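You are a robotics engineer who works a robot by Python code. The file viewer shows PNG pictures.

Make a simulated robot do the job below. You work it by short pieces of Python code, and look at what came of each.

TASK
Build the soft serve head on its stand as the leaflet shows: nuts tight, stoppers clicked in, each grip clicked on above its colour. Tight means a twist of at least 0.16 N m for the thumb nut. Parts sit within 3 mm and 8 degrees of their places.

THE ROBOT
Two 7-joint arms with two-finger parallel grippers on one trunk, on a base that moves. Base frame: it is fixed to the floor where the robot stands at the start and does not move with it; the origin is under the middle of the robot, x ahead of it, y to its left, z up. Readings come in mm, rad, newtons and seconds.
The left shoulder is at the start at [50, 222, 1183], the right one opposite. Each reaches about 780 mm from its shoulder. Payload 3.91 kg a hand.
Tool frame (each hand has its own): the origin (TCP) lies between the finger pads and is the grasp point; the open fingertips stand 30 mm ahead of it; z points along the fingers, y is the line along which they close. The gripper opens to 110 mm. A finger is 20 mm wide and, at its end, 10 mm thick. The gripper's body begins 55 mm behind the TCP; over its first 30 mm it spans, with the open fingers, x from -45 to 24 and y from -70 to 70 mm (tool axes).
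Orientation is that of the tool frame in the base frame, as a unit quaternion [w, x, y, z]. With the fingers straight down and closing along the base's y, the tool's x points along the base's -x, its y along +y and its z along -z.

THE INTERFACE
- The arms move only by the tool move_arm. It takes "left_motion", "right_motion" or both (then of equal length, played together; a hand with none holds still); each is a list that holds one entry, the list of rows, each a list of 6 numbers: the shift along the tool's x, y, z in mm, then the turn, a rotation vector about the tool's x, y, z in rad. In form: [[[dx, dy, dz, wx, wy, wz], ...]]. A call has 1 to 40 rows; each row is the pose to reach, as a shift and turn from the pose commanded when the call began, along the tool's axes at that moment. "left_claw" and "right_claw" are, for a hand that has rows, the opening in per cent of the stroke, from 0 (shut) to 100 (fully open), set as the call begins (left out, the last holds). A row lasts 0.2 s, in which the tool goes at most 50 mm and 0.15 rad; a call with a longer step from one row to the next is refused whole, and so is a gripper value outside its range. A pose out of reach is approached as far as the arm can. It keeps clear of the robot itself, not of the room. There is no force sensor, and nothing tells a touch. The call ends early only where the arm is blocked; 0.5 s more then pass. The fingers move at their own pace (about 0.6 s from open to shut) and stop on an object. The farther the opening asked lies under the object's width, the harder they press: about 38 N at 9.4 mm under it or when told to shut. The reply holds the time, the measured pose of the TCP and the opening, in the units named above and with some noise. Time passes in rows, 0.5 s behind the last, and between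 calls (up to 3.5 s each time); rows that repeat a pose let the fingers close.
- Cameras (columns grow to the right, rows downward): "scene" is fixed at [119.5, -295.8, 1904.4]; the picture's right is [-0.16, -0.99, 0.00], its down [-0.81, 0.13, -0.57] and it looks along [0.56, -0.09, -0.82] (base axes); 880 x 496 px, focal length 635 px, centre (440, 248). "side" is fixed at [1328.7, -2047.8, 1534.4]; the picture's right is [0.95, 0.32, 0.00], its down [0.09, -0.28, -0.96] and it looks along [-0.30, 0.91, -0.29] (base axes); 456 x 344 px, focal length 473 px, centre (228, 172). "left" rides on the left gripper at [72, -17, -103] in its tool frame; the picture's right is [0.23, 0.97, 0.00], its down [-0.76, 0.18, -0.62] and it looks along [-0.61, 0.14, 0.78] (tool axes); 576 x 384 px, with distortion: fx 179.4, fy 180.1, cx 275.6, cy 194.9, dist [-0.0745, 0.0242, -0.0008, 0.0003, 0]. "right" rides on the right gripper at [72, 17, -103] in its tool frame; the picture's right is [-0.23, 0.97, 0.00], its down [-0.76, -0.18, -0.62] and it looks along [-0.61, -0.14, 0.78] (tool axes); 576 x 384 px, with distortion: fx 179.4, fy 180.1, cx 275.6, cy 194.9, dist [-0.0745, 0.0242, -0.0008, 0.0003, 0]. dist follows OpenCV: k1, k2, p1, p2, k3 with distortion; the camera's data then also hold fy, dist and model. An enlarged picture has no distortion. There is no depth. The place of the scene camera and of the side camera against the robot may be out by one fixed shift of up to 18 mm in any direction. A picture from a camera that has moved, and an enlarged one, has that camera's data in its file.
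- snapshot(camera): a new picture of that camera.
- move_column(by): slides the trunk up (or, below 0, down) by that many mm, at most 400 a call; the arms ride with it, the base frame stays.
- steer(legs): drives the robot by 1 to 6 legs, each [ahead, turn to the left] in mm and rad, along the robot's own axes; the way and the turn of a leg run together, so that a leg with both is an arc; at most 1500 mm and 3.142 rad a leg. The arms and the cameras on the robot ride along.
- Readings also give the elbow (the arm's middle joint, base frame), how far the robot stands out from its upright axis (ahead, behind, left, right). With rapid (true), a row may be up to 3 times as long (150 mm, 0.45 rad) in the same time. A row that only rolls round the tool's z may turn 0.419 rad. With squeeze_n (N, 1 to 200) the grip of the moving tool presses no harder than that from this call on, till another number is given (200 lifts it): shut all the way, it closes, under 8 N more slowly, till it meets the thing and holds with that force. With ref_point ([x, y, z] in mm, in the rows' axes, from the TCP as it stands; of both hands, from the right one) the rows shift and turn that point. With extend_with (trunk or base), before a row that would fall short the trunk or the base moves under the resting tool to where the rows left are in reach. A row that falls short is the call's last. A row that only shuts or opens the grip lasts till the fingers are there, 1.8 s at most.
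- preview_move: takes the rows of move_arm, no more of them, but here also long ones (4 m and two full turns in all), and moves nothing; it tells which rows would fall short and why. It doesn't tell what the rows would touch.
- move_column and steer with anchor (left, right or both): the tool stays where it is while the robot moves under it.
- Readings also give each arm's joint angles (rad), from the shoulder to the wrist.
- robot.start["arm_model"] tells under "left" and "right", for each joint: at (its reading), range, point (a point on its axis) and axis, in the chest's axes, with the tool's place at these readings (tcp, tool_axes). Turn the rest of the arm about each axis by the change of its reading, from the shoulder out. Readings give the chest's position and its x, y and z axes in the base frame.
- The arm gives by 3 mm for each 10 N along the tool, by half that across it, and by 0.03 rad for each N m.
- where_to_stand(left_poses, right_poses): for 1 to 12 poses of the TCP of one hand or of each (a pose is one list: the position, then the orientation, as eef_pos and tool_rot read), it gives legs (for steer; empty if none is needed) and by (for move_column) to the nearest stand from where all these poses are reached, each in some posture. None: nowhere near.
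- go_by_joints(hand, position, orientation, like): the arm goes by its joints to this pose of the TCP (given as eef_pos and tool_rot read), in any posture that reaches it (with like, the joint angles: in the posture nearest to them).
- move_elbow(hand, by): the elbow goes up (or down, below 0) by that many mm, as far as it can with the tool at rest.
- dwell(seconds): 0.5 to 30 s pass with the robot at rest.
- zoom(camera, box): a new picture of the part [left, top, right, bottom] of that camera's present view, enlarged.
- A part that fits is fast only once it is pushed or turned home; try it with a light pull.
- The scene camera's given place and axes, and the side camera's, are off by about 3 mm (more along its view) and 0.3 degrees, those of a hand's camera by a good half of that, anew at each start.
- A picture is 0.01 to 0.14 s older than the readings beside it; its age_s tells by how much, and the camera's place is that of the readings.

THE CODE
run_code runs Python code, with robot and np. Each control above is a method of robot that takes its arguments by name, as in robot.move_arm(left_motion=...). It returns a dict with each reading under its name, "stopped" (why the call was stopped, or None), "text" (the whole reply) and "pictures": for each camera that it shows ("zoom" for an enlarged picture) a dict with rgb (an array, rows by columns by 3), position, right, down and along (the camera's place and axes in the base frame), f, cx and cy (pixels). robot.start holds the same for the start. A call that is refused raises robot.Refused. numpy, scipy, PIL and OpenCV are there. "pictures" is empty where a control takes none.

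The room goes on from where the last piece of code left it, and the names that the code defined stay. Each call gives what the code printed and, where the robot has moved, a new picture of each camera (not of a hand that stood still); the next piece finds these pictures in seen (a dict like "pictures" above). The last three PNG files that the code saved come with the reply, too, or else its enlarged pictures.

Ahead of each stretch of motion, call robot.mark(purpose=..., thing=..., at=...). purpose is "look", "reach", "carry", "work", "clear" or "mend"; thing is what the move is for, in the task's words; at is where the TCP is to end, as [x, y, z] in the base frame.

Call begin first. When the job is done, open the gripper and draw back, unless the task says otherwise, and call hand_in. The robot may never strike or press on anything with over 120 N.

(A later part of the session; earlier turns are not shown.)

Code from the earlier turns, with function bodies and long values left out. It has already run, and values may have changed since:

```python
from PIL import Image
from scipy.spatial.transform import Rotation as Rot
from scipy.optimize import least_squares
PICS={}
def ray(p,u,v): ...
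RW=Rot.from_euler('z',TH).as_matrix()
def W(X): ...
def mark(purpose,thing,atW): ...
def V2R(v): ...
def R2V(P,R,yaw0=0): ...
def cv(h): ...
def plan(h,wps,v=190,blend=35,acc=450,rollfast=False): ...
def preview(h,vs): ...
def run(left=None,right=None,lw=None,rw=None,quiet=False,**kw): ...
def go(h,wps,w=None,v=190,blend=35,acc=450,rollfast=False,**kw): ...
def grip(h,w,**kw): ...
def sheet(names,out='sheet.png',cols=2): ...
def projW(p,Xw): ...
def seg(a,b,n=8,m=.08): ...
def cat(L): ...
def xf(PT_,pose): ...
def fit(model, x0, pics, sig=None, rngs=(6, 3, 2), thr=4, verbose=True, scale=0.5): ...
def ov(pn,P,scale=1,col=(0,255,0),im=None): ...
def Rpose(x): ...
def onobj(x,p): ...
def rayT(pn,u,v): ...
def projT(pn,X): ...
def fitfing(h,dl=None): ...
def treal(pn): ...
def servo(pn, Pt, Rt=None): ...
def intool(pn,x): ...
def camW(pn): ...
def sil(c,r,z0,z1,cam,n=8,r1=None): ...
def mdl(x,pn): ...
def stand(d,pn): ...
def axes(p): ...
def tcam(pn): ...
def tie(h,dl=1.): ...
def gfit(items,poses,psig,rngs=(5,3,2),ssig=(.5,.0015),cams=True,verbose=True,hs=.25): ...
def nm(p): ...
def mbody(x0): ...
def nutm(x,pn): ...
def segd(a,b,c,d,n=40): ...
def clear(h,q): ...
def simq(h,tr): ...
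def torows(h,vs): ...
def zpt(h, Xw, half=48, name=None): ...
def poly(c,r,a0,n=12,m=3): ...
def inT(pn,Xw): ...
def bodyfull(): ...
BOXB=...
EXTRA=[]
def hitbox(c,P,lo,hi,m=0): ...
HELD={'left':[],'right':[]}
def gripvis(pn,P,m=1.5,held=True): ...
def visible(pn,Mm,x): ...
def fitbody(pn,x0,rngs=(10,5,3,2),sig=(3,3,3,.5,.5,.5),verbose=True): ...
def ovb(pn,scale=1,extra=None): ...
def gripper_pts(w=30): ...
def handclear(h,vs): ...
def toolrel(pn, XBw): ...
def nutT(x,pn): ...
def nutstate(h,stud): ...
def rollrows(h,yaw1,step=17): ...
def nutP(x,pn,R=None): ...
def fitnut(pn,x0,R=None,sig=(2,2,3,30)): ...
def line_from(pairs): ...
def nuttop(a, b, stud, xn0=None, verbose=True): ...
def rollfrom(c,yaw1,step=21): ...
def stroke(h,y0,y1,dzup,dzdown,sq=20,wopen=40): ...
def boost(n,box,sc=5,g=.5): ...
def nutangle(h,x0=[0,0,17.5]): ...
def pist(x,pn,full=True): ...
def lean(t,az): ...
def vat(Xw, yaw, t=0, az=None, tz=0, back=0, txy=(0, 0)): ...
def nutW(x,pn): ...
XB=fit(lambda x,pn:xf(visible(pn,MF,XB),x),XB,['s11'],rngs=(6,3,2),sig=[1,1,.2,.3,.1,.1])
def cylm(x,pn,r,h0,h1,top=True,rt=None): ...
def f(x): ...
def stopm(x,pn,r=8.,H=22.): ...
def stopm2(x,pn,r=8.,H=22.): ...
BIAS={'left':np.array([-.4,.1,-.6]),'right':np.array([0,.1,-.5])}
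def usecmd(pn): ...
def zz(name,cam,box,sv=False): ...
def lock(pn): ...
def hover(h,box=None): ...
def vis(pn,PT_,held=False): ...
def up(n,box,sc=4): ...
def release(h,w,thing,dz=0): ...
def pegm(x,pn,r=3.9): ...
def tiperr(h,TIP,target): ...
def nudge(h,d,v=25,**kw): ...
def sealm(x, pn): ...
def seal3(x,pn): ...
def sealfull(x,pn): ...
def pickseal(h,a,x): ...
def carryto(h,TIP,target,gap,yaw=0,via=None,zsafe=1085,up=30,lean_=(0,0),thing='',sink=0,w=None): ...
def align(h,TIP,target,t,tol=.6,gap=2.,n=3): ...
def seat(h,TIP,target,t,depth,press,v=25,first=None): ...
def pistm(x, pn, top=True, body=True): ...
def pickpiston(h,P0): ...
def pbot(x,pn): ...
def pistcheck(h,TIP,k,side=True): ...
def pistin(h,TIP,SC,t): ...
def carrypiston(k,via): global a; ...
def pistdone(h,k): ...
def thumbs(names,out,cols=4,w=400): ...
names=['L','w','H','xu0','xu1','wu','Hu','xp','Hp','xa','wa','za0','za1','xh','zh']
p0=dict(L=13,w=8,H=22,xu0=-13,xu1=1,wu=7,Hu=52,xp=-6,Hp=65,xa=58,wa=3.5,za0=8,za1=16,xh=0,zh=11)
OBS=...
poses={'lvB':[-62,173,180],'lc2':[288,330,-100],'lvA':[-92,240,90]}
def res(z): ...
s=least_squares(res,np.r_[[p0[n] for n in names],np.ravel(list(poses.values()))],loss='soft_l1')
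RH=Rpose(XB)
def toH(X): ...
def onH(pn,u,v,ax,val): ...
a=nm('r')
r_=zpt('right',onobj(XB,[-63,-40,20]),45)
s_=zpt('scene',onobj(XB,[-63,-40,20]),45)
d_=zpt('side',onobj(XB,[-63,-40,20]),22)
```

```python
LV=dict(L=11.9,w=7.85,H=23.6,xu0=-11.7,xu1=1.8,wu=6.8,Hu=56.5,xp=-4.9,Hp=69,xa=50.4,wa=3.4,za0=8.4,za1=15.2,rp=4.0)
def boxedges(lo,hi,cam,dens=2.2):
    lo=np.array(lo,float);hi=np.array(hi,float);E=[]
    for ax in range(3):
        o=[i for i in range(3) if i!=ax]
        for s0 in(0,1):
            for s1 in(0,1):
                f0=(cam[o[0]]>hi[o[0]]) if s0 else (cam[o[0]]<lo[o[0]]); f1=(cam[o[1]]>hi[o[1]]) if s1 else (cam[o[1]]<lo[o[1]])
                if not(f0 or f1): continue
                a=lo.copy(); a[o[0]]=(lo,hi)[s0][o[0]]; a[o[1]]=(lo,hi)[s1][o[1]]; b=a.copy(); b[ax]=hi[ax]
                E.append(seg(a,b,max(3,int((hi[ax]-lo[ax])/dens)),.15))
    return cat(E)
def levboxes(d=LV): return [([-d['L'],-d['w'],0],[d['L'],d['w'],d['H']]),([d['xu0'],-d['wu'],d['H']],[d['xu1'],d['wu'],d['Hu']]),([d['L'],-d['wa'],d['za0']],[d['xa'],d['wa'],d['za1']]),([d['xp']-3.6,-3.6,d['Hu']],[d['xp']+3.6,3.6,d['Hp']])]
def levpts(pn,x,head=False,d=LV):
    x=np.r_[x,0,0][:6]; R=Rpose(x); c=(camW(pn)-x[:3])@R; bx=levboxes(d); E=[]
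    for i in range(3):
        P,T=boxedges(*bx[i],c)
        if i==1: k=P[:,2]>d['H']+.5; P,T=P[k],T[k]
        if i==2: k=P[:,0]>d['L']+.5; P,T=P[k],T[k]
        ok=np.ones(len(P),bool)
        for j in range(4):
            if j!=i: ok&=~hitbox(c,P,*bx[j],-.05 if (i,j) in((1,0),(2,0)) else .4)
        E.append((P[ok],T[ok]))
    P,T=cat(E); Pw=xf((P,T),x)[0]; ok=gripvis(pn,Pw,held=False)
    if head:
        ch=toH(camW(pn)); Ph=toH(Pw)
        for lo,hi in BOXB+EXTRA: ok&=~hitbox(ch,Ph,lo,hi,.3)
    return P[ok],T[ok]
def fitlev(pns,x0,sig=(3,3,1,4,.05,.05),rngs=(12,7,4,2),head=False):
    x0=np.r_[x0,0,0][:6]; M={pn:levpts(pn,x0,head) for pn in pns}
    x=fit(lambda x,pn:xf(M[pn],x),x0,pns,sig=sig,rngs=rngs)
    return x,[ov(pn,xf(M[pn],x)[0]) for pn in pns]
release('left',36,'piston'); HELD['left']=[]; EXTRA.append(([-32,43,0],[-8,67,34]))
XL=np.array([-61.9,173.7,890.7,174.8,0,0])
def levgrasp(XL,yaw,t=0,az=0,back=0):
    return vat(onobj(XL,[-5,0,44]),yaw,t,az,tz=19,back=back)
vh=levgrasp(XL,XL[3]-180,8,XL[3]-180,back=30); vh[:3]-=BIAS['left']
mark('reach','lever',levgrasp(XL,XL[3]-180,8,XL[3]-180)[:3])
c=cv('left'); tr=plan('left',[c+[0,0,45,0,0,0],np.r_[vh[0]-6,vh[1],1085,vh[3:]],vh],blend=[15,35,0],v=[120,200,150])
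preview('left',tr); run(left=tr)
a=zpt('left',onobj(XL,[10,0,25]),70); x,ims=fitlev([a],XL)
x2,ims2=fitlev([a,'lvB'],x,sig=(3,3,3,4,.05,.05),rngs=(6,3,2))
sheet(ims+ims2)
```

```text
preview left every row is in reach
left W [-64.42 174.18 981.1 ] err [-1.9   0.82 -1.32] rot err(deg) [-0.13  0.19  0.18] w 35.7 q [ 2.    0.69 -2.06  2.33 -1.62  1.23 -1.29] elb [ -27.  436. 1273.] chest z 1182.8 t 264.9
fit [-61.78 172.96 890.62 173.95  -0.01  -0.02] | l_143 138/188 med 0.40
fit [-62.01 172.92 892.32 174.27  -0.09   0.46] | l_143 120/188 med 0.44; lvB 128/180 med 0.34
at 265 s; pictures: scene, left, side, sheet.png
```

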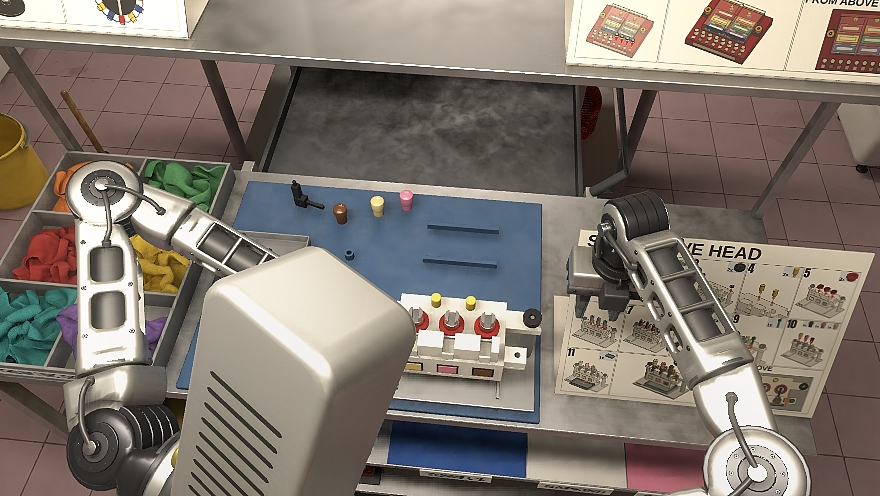

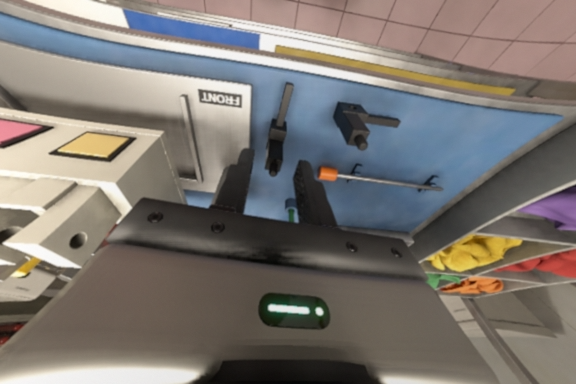

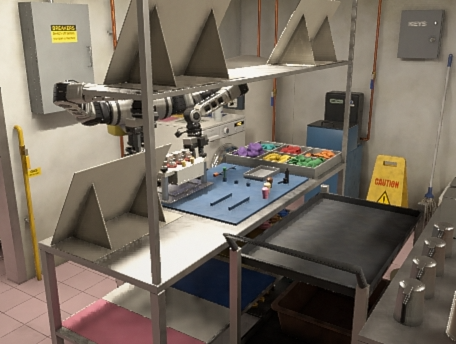

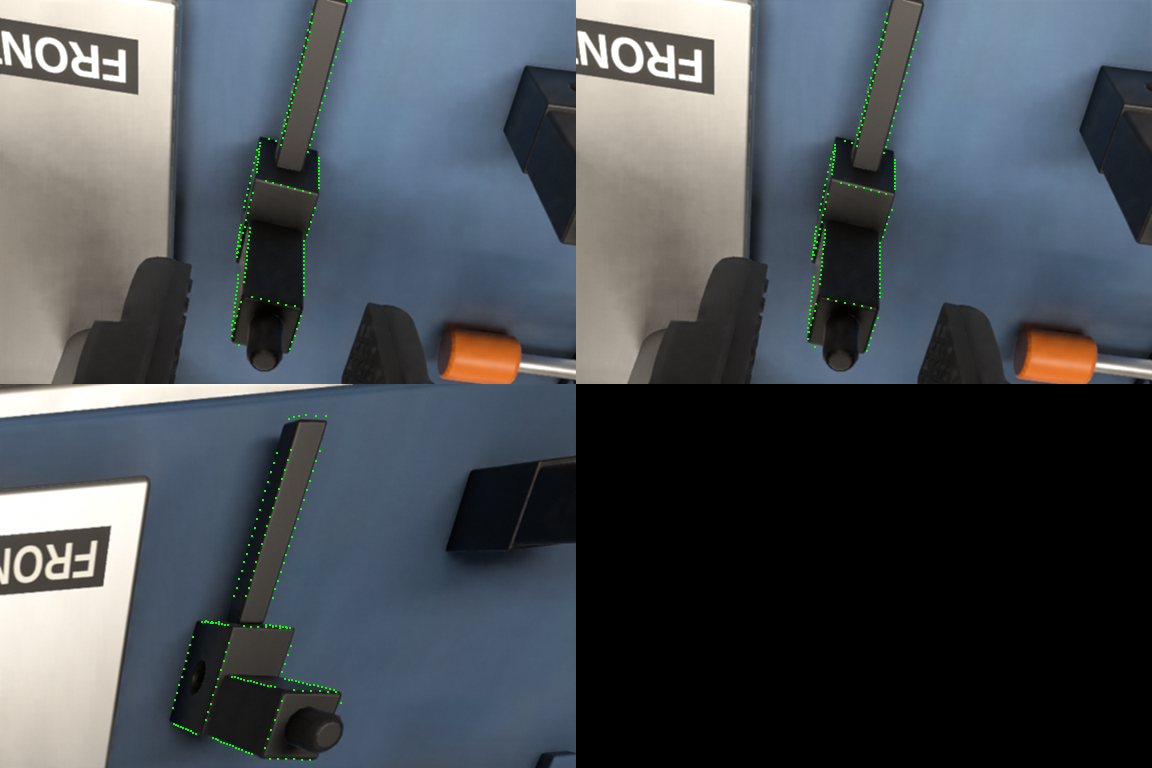

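```python
pnB=zpt('left',onobj(XL,[15,0,22]),85); pnA=zpt('left',[-93,255,915],60)
keys=['L','w','H','xu0','xu1','wu','Hu','xa','wa','za0','za1']
P0={pnB:[-61.8,173,174.2],'lvB':[-61.9,173.74,174.76],'lc2':[287.11,330.72,-104.88],'lvA':[-93.55,239.8,91.93],pnA:[-93.55,239.3,91.9]}
pl=list(P0)
d0=dict(LV); d0.update(L=11.78,w=7.7,H=23.28,xu0=-11.52,xu1=1.68,wu=6.67,Hu=55.9,xa=49.8,wa=3.1,za0=8.29,za1=15)
M0={pn:levpts(pn,[*P0[pn][:2],890.7,P0[pn][2]],d=d0) for pn in pl}
def remap(P,d):
    # move points that lie on the faces of the d0 boxes to the faces of the d boxes
    Q=P.copy()
    for (lo0,hi0),(lo,hi) in list(zip(levboxes(d0),levboxes(d)))[:3]:
        lo0,hi0,lo,hi=map(np.array,(lo0,hi0,lo,hi)); k=((P>=lo0-1e-6)&(P<=hi0+1e-6)).all(1)&((np.isclose(P,lo0)|np.isclose(P,hi0)).sum(1)>=2)
        Q[k]=lo+(P[k]-lo0)/(hi0-lo0)*(hi-lo)
    return Q
def mdl(z,pn):
    d=dict(d0); d.update(zip(keys,z)); ps=z[len(keys)+3*pl.index(pn):][:3]
    return xf((remap(M0[pn][0],d),M0[pn][1]),[ps[0],ps[1],890.7,ps[2]])
z=fit(mdl,np.r_[[d0[k] for k in keys],np.ravel([P0[p] for p in pl])],pl,sig=[.5]*len(keys)+[2,2,2]*len(pl),rngs=(6,4,3,2),verbose=True)
print(dict(zip(keys,np.round(z,2).tolist())))
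sheet([ov(p,mdl(z,p)[0]) for p in pl],cols=3)
```

```text
fit [  11.76    7.83   23.43  -11.6     1.67    6.81   57.02   49.7     3.26    8.15   15.8   -62.    173.    174.07  -62.06  173.7   174.86  287.05  330.86
 -105.69  -93.63  239.5    92.37  -93.53  239.29   91.81] | l_144 150/187 med 0.31; lvB 144/179 med 0.28; lc2 139/179 med 0.34; lvA 95/103 med 0.31; l_145 113/174 med 0.39
{'L': 11.76, 'w': 7.83, 'H': 23.43, 'xu0': -11.6, 'xu1': 1.67, 'wu': 6.81, 'Hu': 57.02, 'xa': 49.7, 'wa': 3.26, 'za0': 8.15, 'za1': 15.8}
at 265 s; pictures: sheet.png
```

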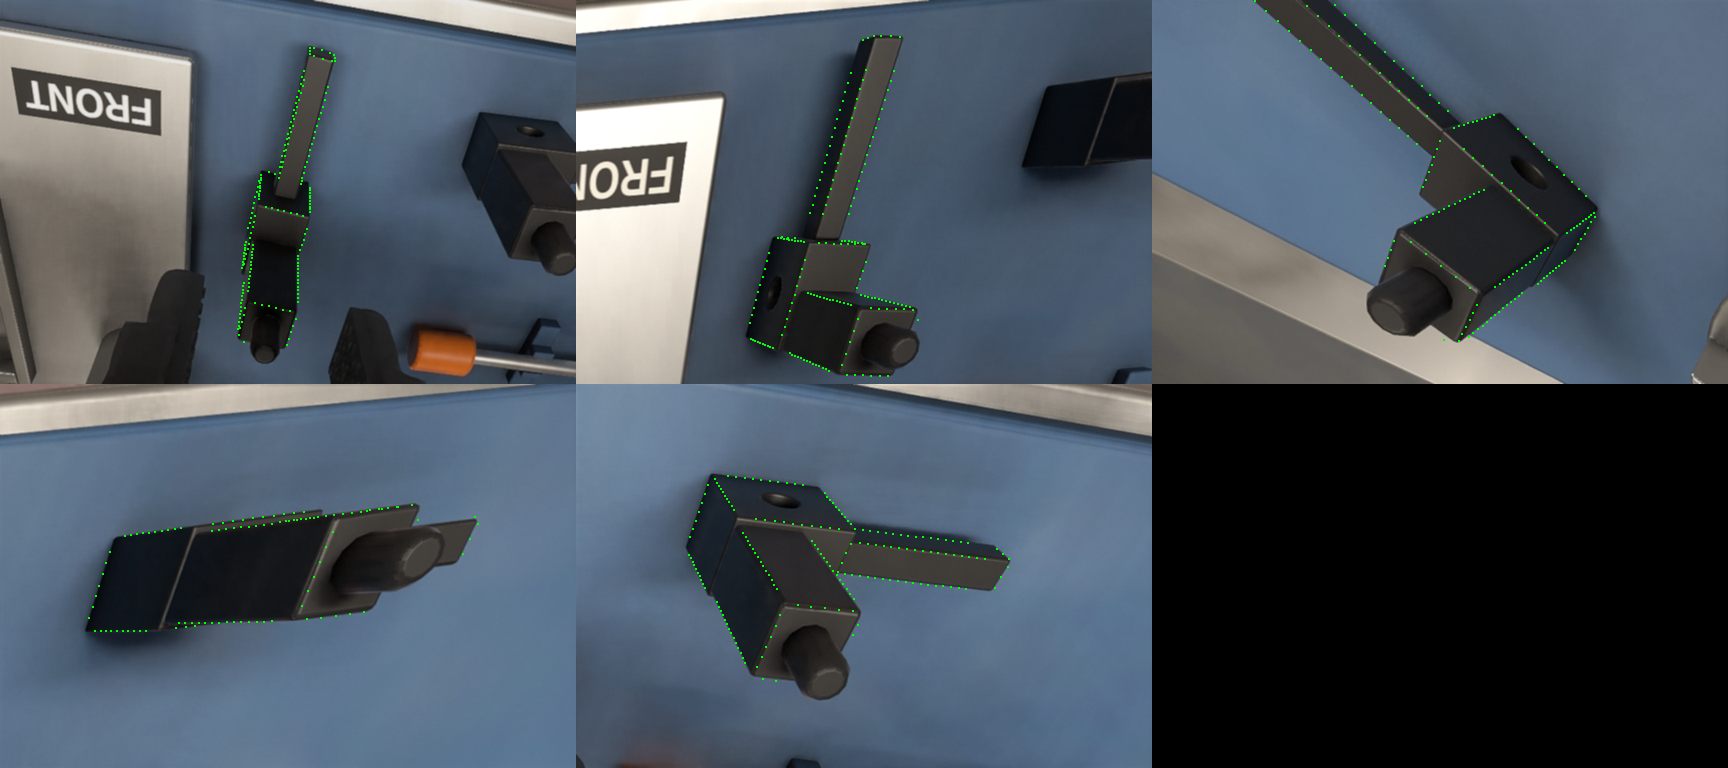

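```python
LV.update(zip(keys,z[:len(keys)].tolist()))
XLB=np.array([-62.0,173.0,890.7,174.2,0,0]); XLA=np.array([-93.55,239.3,890.7,91.9,0,0]); XLC=np.array([287.05,330.86,890.7,-105.5,0,0])
def R2X(P,R,y0=0):
    e=Rot.from_matrix(R).as_euler('xyz',degrees=True); return np.r_[P,e[2]+360*np.round((y0-e[2])/360),e[0],e[1]]
def picklev(pn,XL,yaw,t,az):
    v=levgrasp(XL,yaw,t,az); vg=servo(pn,v[:3],V2R(v)); print(vg-cv('left'))
    go('left',[vg],v=80); grip('left',0,squeeze_n=200)
    b=zpt('left',onobj(XL,[12,0,25]),100); x,ims=fitlev([b],XL,sig=(2,2,.6,3,1,1),rngs=(10,6,3,2))
    P,R=tcam(b); LT=((x[:3]-P)@R,R.T@Rpose(x)); sheet(ims,cols=1); print('lever in tool',LT[0],LT[1]); return LT
LT=picklev(pnB,XLB,XLB[3]-180,8,XLB[3]-180)
```

```text
[  5.86  -0.91 -28.75  -0.75   0.15   0.03]
left W [-56.29 172.4  953.3 ] err [ 0.36 -0.05 -0.38] rot err(deg) [-0.2   0.45 -0.14] w 35.7 q [ 1.92  0.68 -2.11  2.29 -1.71  1.19 -1.3 ] elb [ -21.  431. 1256.] chest z 1182.8 t 265.9
left W [-56.46 172.26 953.3 ] err [ 0.19 -0.2  -0.38] rot err(deg) [-0.15 -0.12 -0.13] w 12.9 q [ 1.92  0.68 -2.11  2.3  -1.72  1.2  -1.29] elb [ -20.  434. 1257.] chest z 1182.8 t 266.7
fit [-60.1  173.01 891.25 173.17  -0.34   0.33] | l_146 101/127 med 0.30
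lever in tool [12.45  0.37 61.78] [[ 0.99  0.02 -0.14]
 [ 0.01 -1.   -0.01]
 [-0.14  0.   -0.99]]
at 267 s; pictures: scene, left, side, sheet.png
```

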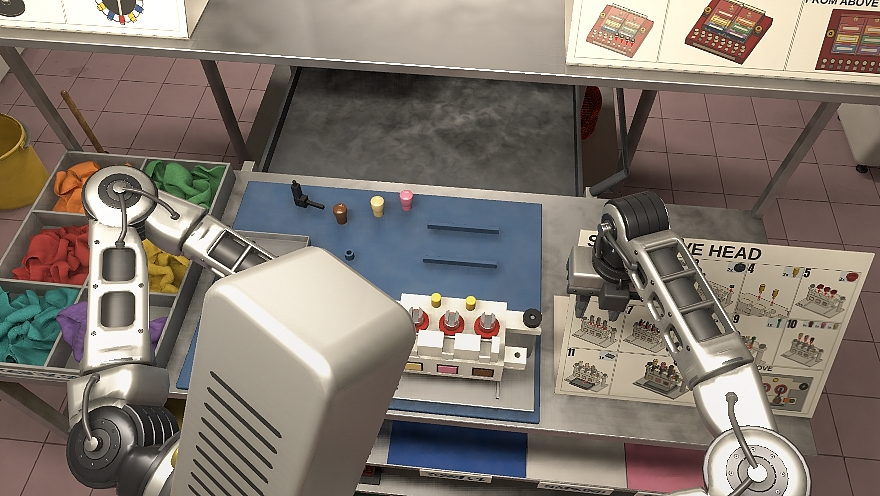

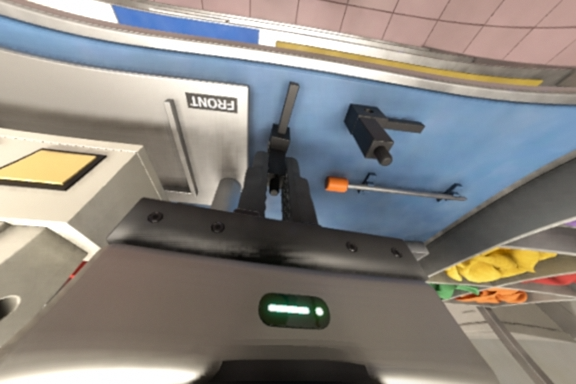

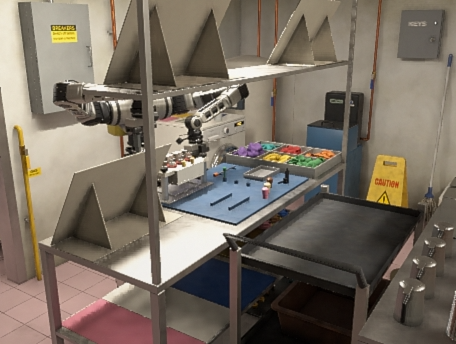

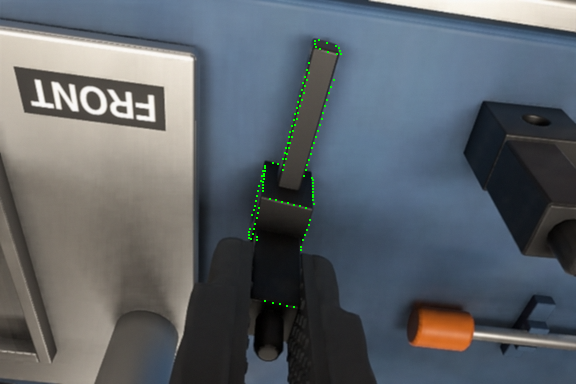

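```python
PY={'L':55.,'M':0.,'R':-55.}
def levpose(LT,k,zh,yaw0):
    R=RH@LT[1].T; P=onobj(XB,[-63.1,PY[k],zh])-R@LT[0]; return R2V(P,R,yaw0)
def heldlev(LT):
    out=[]
    for lo,hi in levboxes():
        C=np.array([[a,b,c] for a in(lo[0],hi[0]) for b in(lo[1],hi[1]) for c in(lo[2],hi[2])])@LT[1].T+LT[0]; out.append((C.min(0),C.max(0)))
    return out
def levcheck(LT,k,refit=False,box=[90,10,480,270]):
    a,P,R=hover('left',box); x=R2X(P+R@LT[0],R@LT[1])
    b=zpt('left',onobj(x,[12,0,15]),70); x2,ims=fitlev([b],x,sig=(1,1,.3,2,.5,.5),rngs=(6,4,2),head=True)
    f=lambda x:np.r_[toH(x[:3])-[-63.1,PY[k],0],x[3]-XB[3],x[4:]]
    print('by grip',f(x),'\nby fit ',f(x2)); return a,b,f(x),f(x2),ims[0],((x2[:3]-P)@R,R.T@Rpose(x2))
v=levpose(LT,'R',40,180); v[:3]-=BIAS['left']; print(v)
mark('carry','lever',levpose(LT,'R',14.5,180)[:3]); c=cv('left')
tr=plan('left',[c+[-3,0,50,0,0,0],np.r_[-62,168,1128,65,0,0],np.r_[v[0],15,1132,172,v[4:]],np.r_[v[:2],1130,v[3:]],v],blend=[20,45,40,10,0],v=[120,200,220,150,70])
preview('left',tr); print(len(tr),simq('left',tr)[-1]); run(left=tr); HELD['left']=heldlev(LT)
a,b,e1,e2,im,LT2=levcheck(LT,'R')
r_=zpt('right',onobj(XB,[-50,-55,35]),50); d_=zpt('side',onobj(XB,[-45,-55,35]),25)
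sheet([ovb(a),im,r_,d_])
```

```text
[ -64.48  -53.97 1111.27  181.04   -7.94    0.15]
preview left every row is in reach
32 [ 2.29 -0.13 -2.16  1.29 -0.51  1.31  1.37]
left W [ -64.7  -54.  1112.2] err [-0.21 -0.02  0.93] rot err(deg) [-0.11 -0.06 -0.13] w 12.9 q [ 2.29 -0.13 -2.15  1.29 -0.51  1.31  1.38] elb [ -99.  222. 1366.] chest z 1182.9 t 273.6
fit [   1.7     1.68 1009.13    0.06    0.08    0.07] | l_147 179/230 med 0.13
tool [ -65.26  -53.26 1111.6 ] minus cmd [-0.78  0.71  0.33] [-0.21 -0.16  0.05]
fit [ -61.86  -54.71 1049.39    1.65   -3.51   -0.08] | l_148 79/120 med 0.46
by grip [ 0.6  -0.02 39.54  0.05 -0.25 -0.27] 
by fit  [ 0.02 -1.26 40.23  1.46 -3.51 -0.08]
at 274 s; pictures: scene, left, side, sheet.png
```

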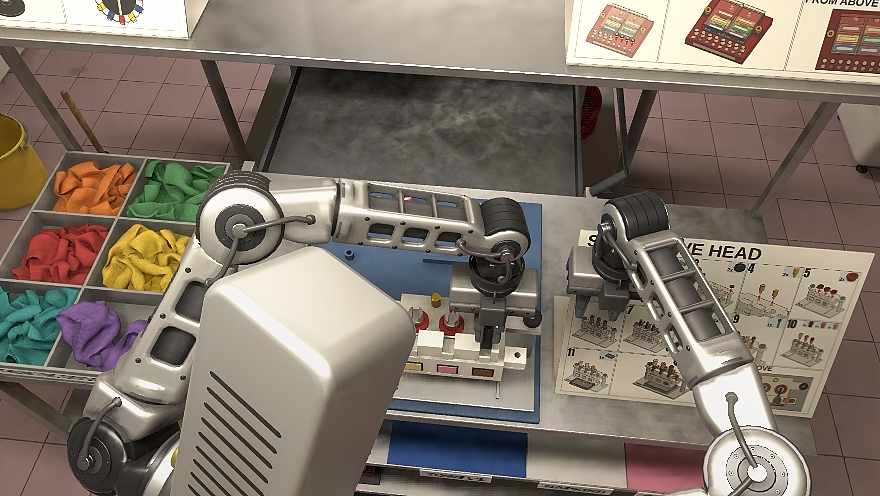

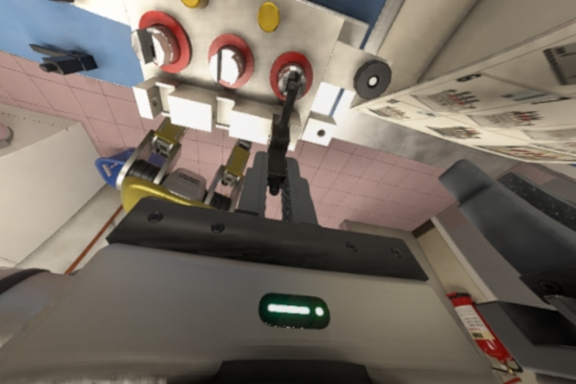

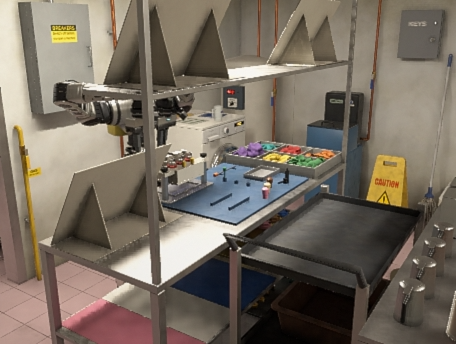

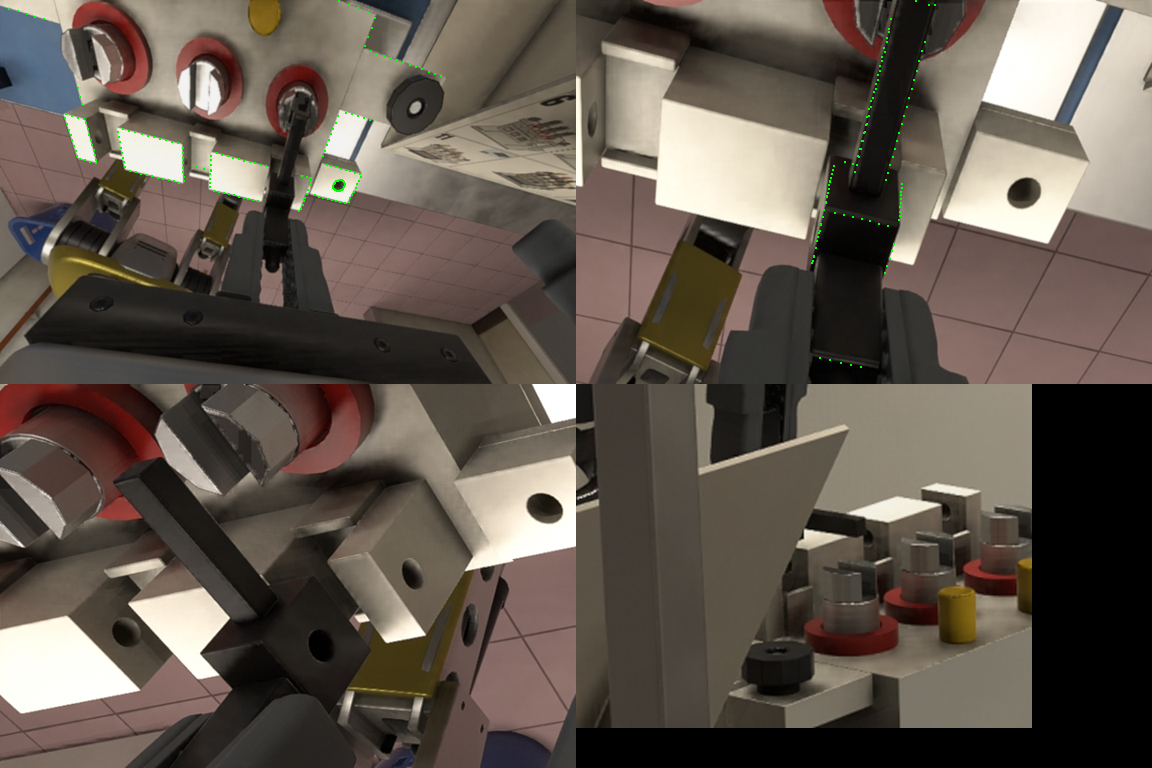

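```python
ra=nm('r'); zz(ra,'right',[20,90,250,243]); fitbody(ra,XB,rngs=(10,6,3,2)); lock(ra)
sa=zpt('scene',onobj(XB,[-50,-50,20]),60); xs=fitbody(sa,XB,rngs=(10,6,3,2))
P,R=tcam(a); xg=R2X(P+R@LT[0],R@LT[1])
x3,ims=fitlev([b,r_],xg,sig=(1,1,1,1,.5,.5),rngs=(5,3,2),head=True)
print(np.r_[toH(x3[:3])-[-63.1,-55,0],x3[3]-XB[3],x3[4:]])
xgs=xg+np.r_[(xs-XB)[:3],0,0,0]
sheet([ov(b,xf(levpts(b,xg,True),xg)[0]),ims[1],ov(sa,xf(levpts(sa,xgs,True),xgs)[0],im=ovb(sa)),ovb(ra)])
```

```text
fit [   3.18    0.85 1009.12    0.12   -0.     -0.09] | r_151 215/223 med 0.15
fit [   1.48    1.72 1007.97    0.17   -0.11    0.09] | s_152 129/220 med 0.18
fit [ -61.18  -53.45 1048.69    0.73   -0.38   -0.43] | l_148 65/120 med 0.45; r_149 78/122 med 0.48
[ 0.7  -0.01 39.53  0.55 -0.38 -0.43]
at 274 s; pictures: sheet.png
```

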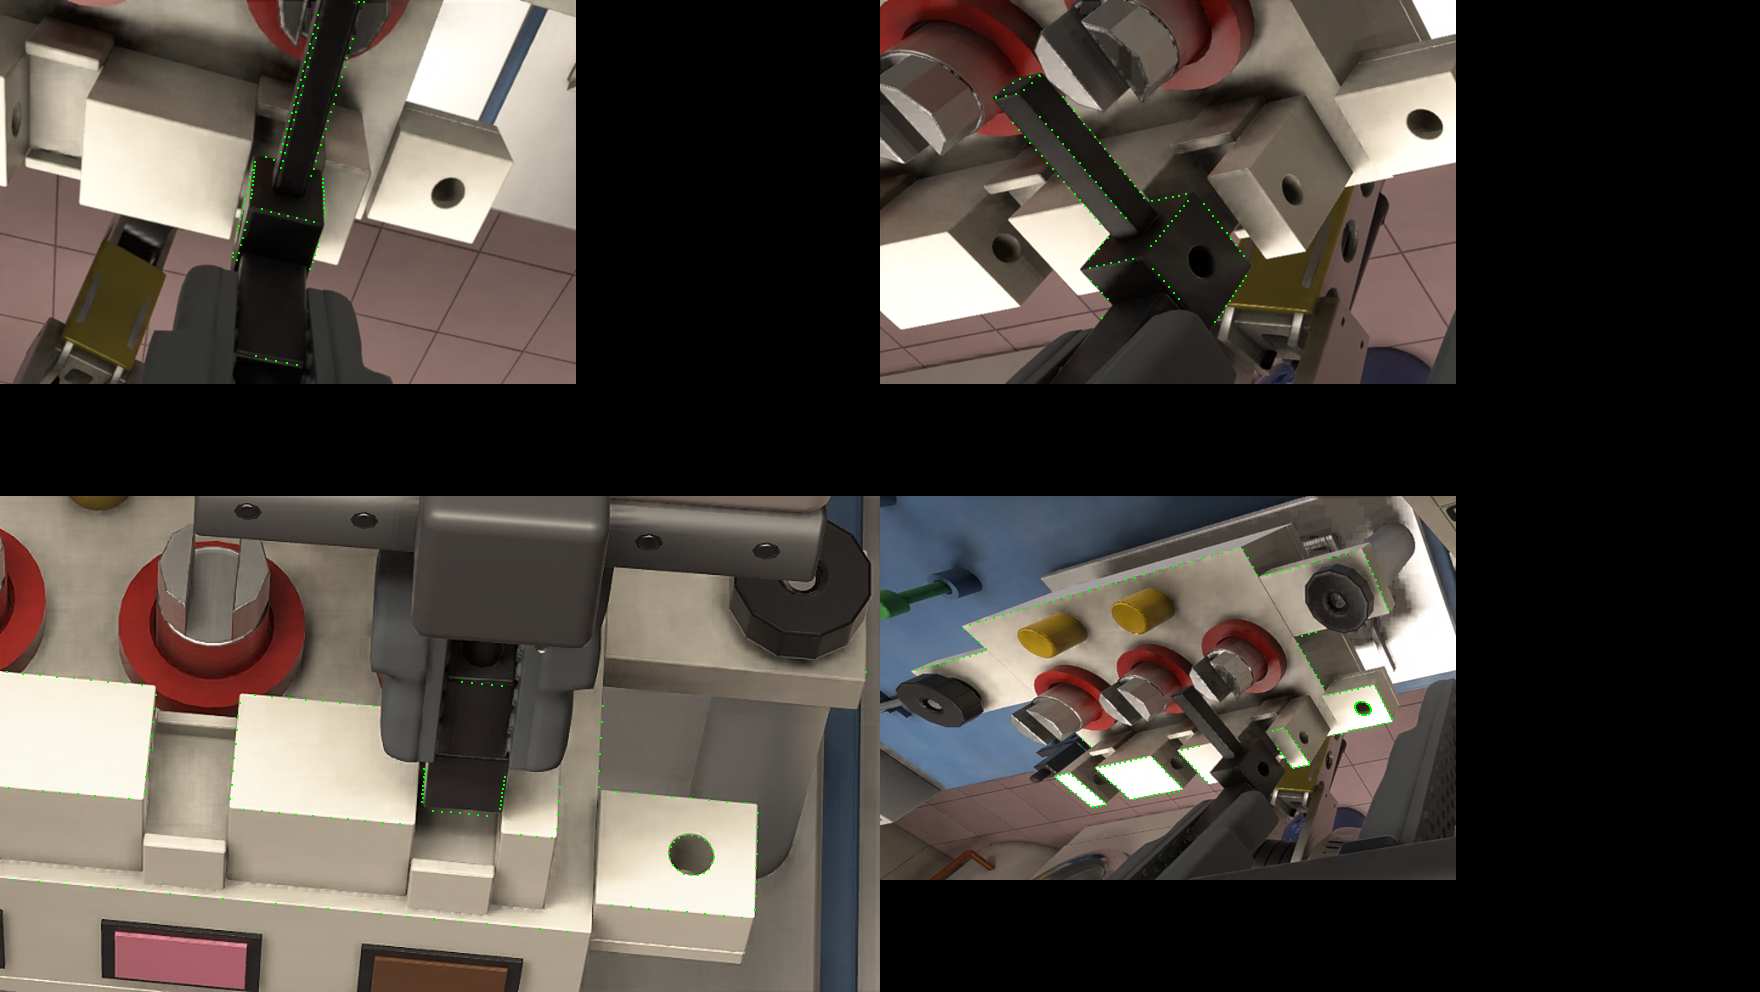

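```python
def levgrip(LT,k,box=[90,10,480,270]):
    a,P,R=hover('left',box); x=R2X(P+R@LT[0],R@LT[1]); e=np.r_[toH(x[:3])-[-63.1,PY[k],0],x[3]-XB[3],x[4:]]; print('lever',e); return a,e,x
def levin(LT,k,e,box=[90,10,480,270]):
    c=cv('left'); go('left',[c+[-e[0],-e[1],-2,0,0,0],c+[-e[0],-e[1],22-e[2],0,0,0]],v=30,blend=1)
    a,e,x=levgrip(LT,k,box)
    if e[2]>24.5: print('stuck high'); return a,e,x
    c=cv('left'); go('left',[c+[-e[0]*.8,-e[1]*.5,-1,0,0,0],c+[-e[0]*.8,-e[1]*.5,13.3-e[2],0,0,0]],v=20,blend=1)
    return levgrip(LT,k,box)
a,e,x=levin(LT,'R',np.array([.75,0,39.5]))
r_=zpt('right',onobj(XB,[-50,-55,25]),40); sa=zpt('scene',onobj(XB,[-60,-55,25]),30)
sheet([ov(a,xf(levpts(a,x,True),x)[0],im=ovb(a)),r_,sa])
```

```text
left W [ -66.11  -53.75 1106.9 ] err [-0.87  0.22 13.13] rot err(deg) [-0.8   0.08  0.14] w 12.9 q [ 2.28 -0.12 -2.16  1.3  -0.52  1.29  1.38] elb [ -94.  221. 1364.] chest z 1182.7 t 274.6
fit [   1.01    0.78 1009.79    0.15   -0.13    0.1 ] | l_153 182/238 med 0.18
tool [ -65.82  -53.52 1106.95] minus cmd [-0.59  0.45 13.18] [-0.67 -0.04  0.02]
lever [-0.11 -0.78 34.89  0.02 -0.7  -0.14]
stuck high
at 275 s; pictures: scene, left, side, sheet.png
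```

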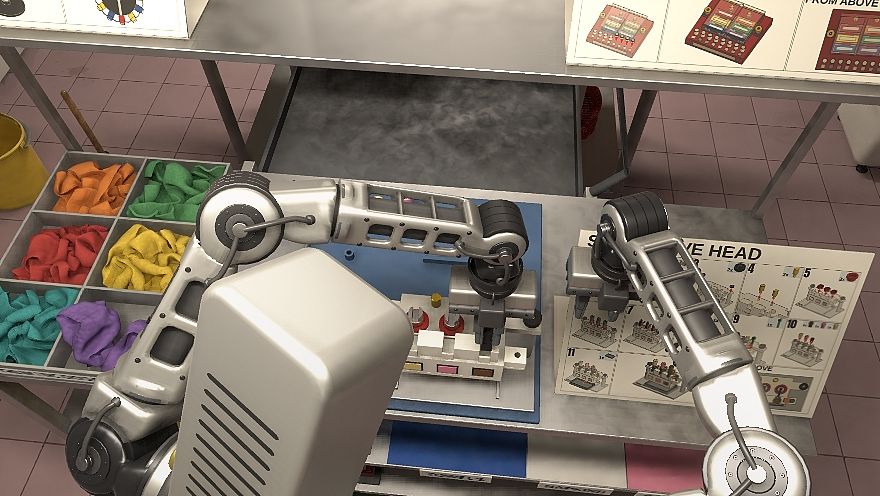

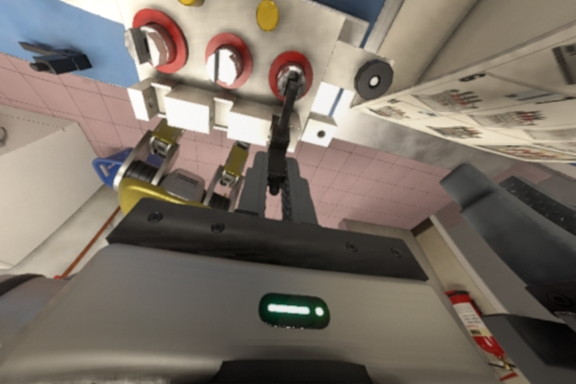

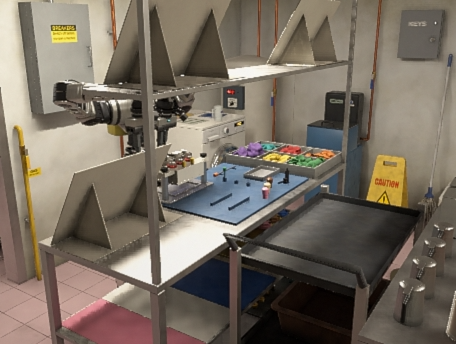

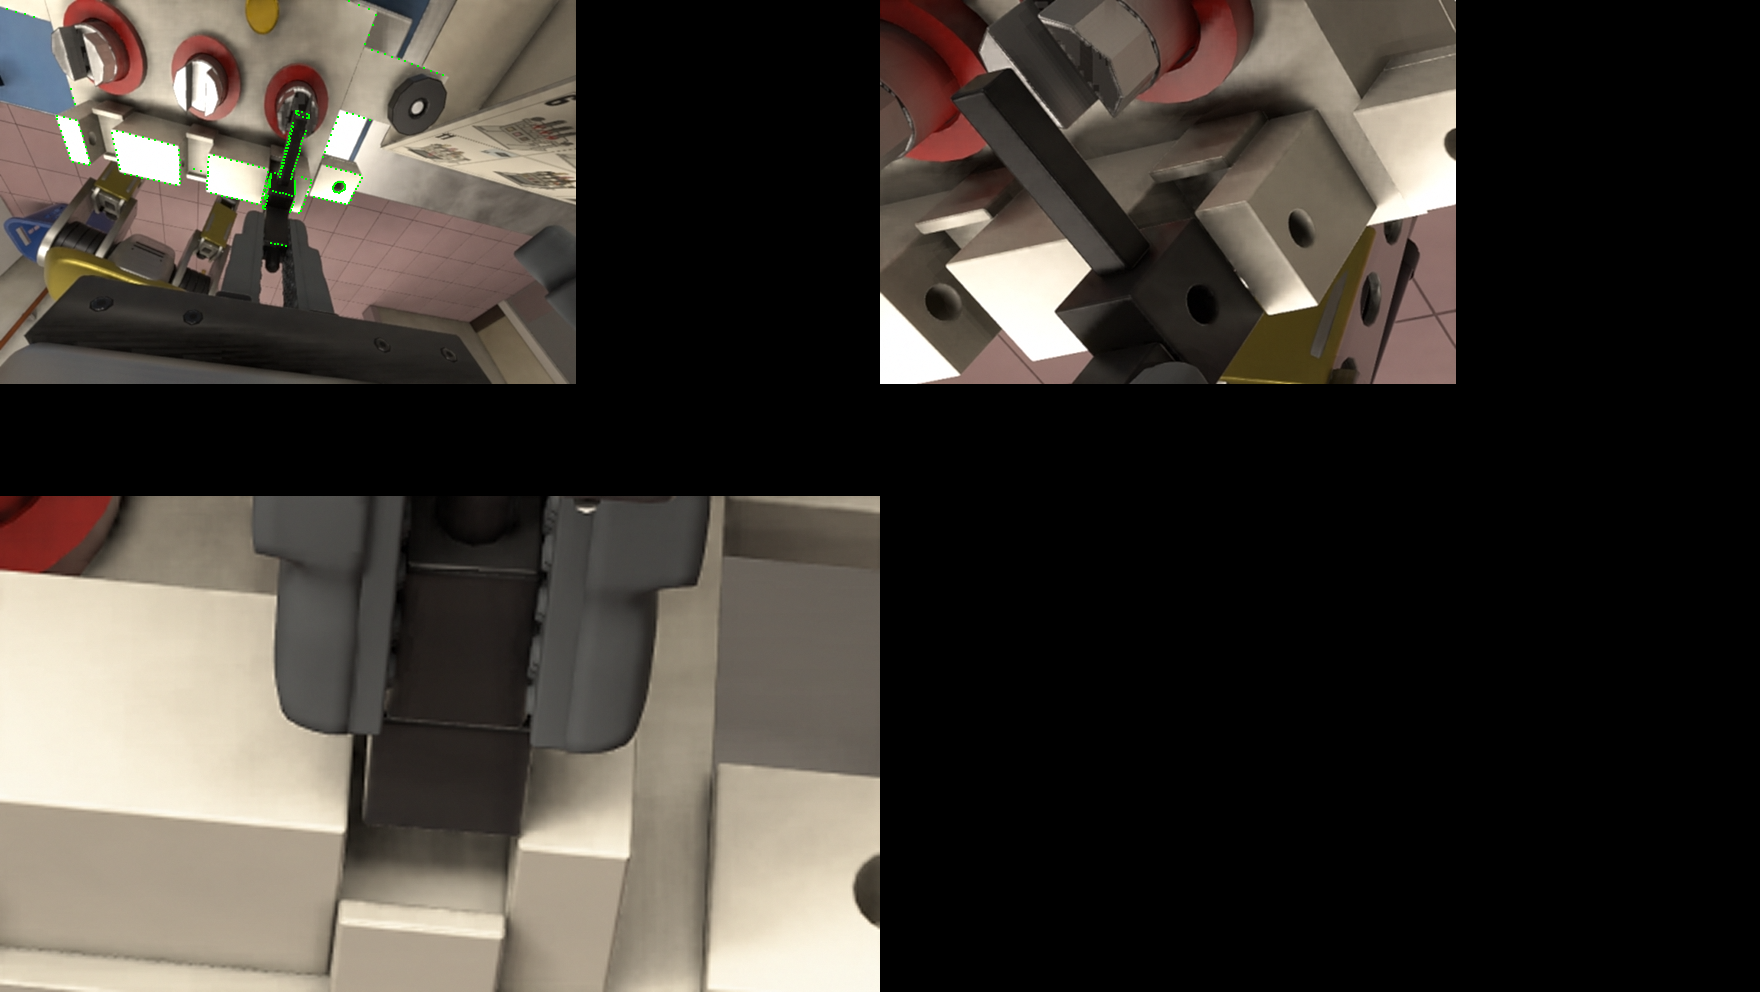

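```python
mark('mend','lever',levpose(LT,'R',14.5,180)[:3]); c=cv('left')
go('left',[c+[0,0,12.6,0,0,0],c+[0,.8,13.2,0,0,0],c+[0,.8,9.5,0,0,0]],v=[50,10,12],blend=.3)
a,e,x=levgrip(LT,'R'); sa=zpt('scene',onobj(XB,[-60,-55,25]),30); sheet([sa],cols=1)
```

```text
left W [ -65.39  -52.94 1105.6 ] err [-0.16  0.23  2.33] rot err(deg) [-0.23  0.04 -0.01] w 12.9 q [ 2.28 -0.12 -2.16  1.31 -0.52  1.29  1.38] elb [ -97.  221. 1365.] chest z 1182.9 t 275.9
fit [   2.05    1.52 1009.05    0.09    0.1    -0.1 ] | l_156 177/228 med 0.14
tool [ -65.17  -52.73 1105.14] minus cmd [0.06 0.44 1.87] [-0.28 -0.04 -0.09]
lever [ 0.54  0.42 33.07 -0.09 -0.32 -0.14]
at 276 s; pictures: scene, side, sheet.png
```

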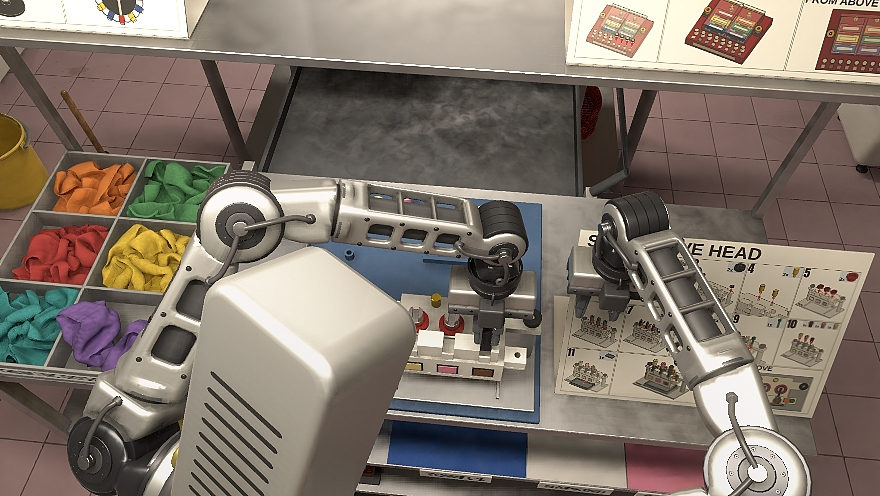

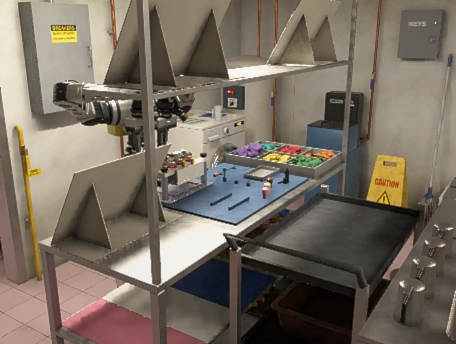

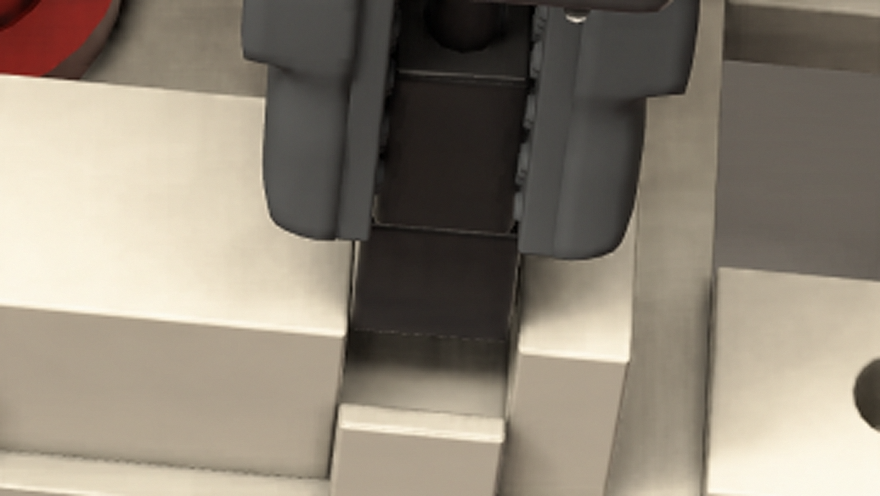

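```python
mark('carry','lever',levpose(LT,'R',14.5,180)[:3])
nudge('left',[-.5,-.2,-9],v=25); a,e,x=levgrip(LT,'R')
if e[2]<25:
    nudge('left',[-e[0]*.8,-e[1]*.5,16.5-e[2]],v=20); a,e,x=levgrip(LT,'R')
r_=zpt('right',onobj(XB,[-50,-55,25]),40); sa=zpt('scene',onobj(XB,[-60,-55,25]),30)
sheet([ov(a,xf(levpts(a,x,True),x)[0],im=ovb(a)),r_,sa])
```

```text
left W [ -65.73  -52.82 1099.  ] err [0.   0.55 4.73] rot err(deg) [-0.28 -0.32  0.12] w 12.9 q [ 2.27 -0.12 -2.16  1.33 -0.53  1.26  1.39] elb [ -94.  218. 1364.] chest z 1183.0 t 276.7
fit [   1.35    1.54 1009.02    0.21    0.02    0.01] | l_158 169/224 med 0.15
tool [ -65.93  -52.61 1097.85] minus cmd [-0.2   0.76  3.58] [-0.42 -0.34  0.02]
lever [ 0.11  0.41 25.81  0.02 -0.45 -0.44]
at 277 s; pictures: scene, left, side, sheet.png
```

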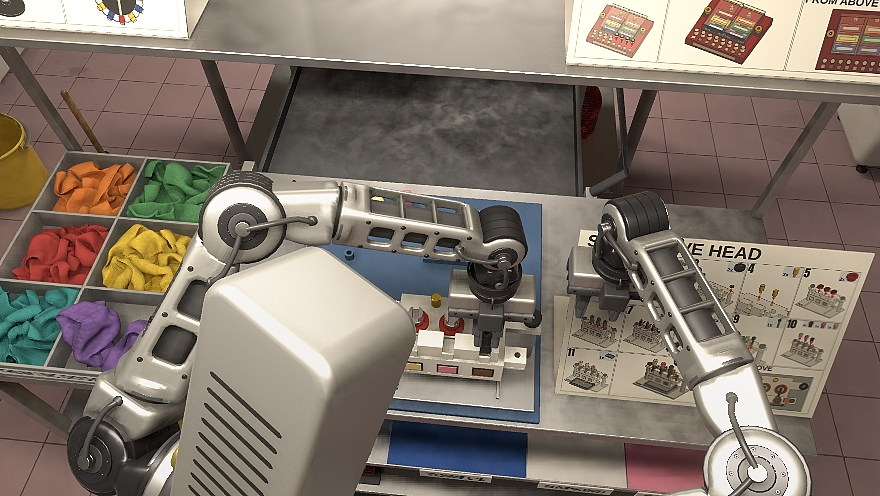

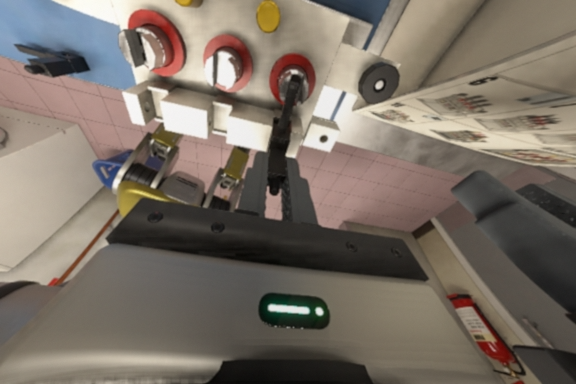

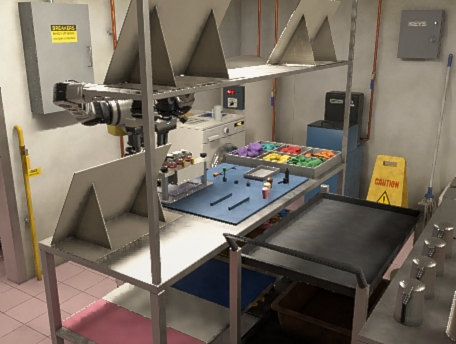

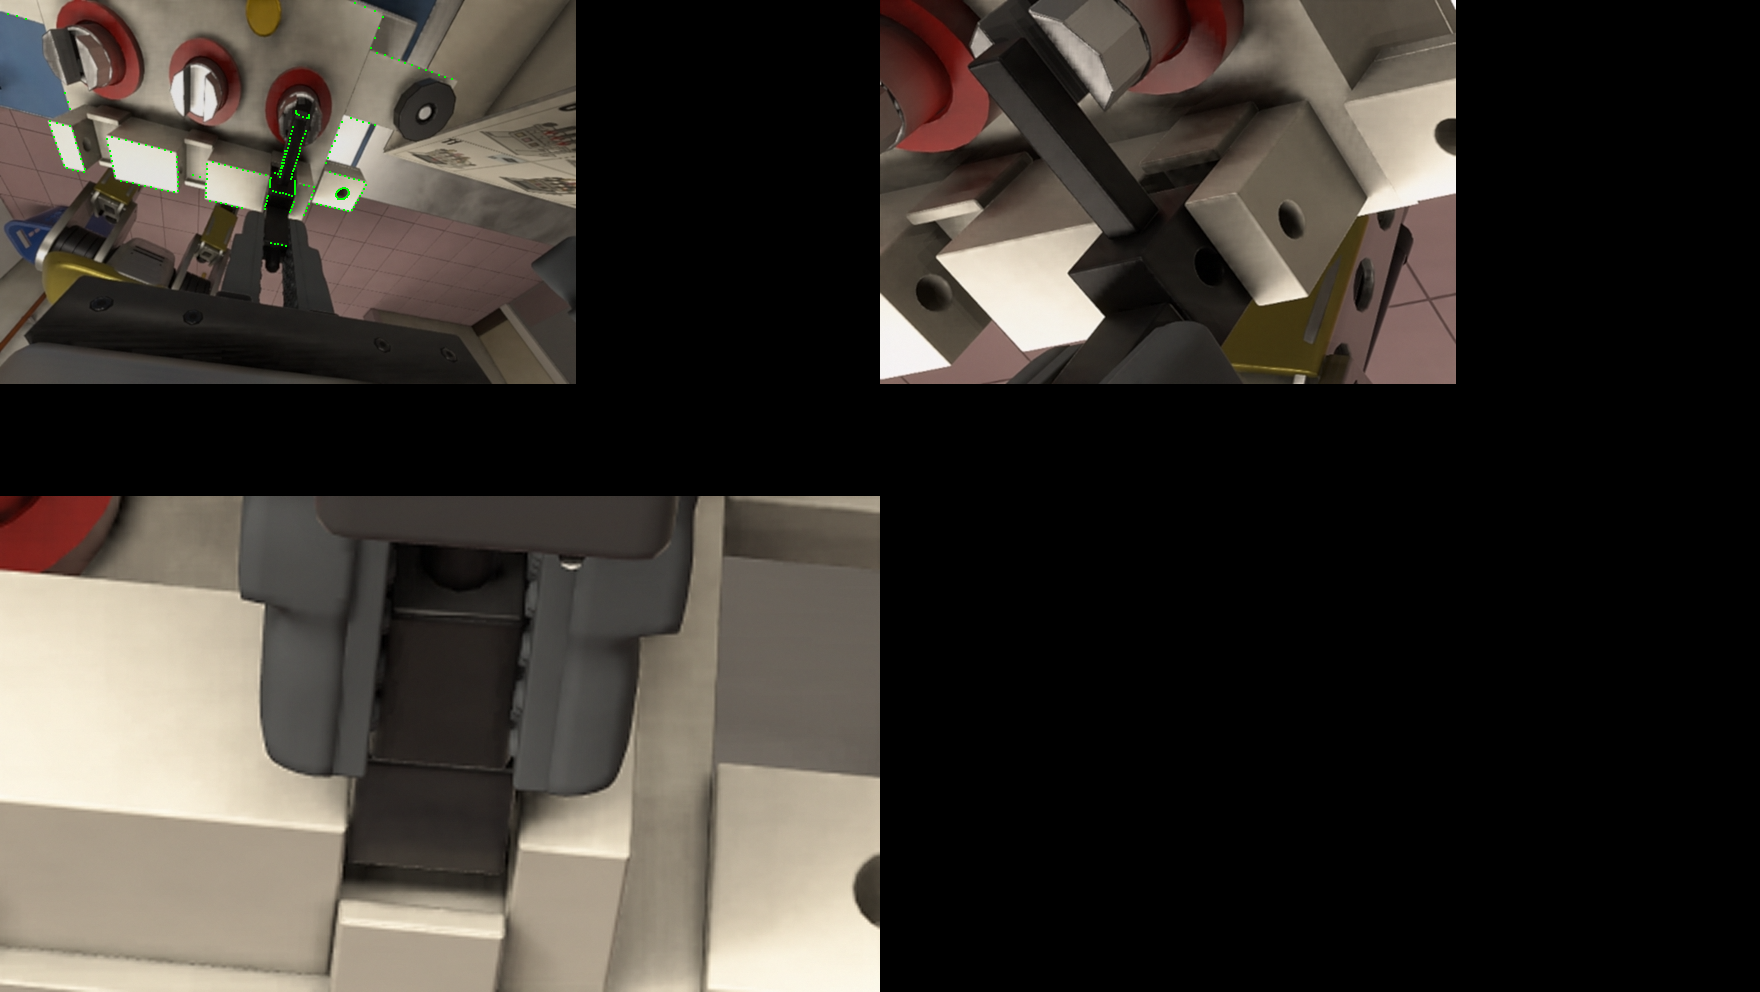

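```python
b=zpt('left',onobj(XB,[-22,-55,34]),24); r2=zpt('right',onobj(XB,[-22,-55,34]),22); d_=zpt('side',onobj(XB,[-22,-55,30]),14)
Image.fromarray(boost(b,[0,0,576,384],2,.7)).save('a.png'); Image.fromarray(boost(r2,[0,0,576,384],2,.7)).save('b.png');  Image.fromarray(boost(d_,[0,0,456,344],2,.7)).save('c.png')
```

```text
at 277 s; pictures: a.png, b.png, c.png
```

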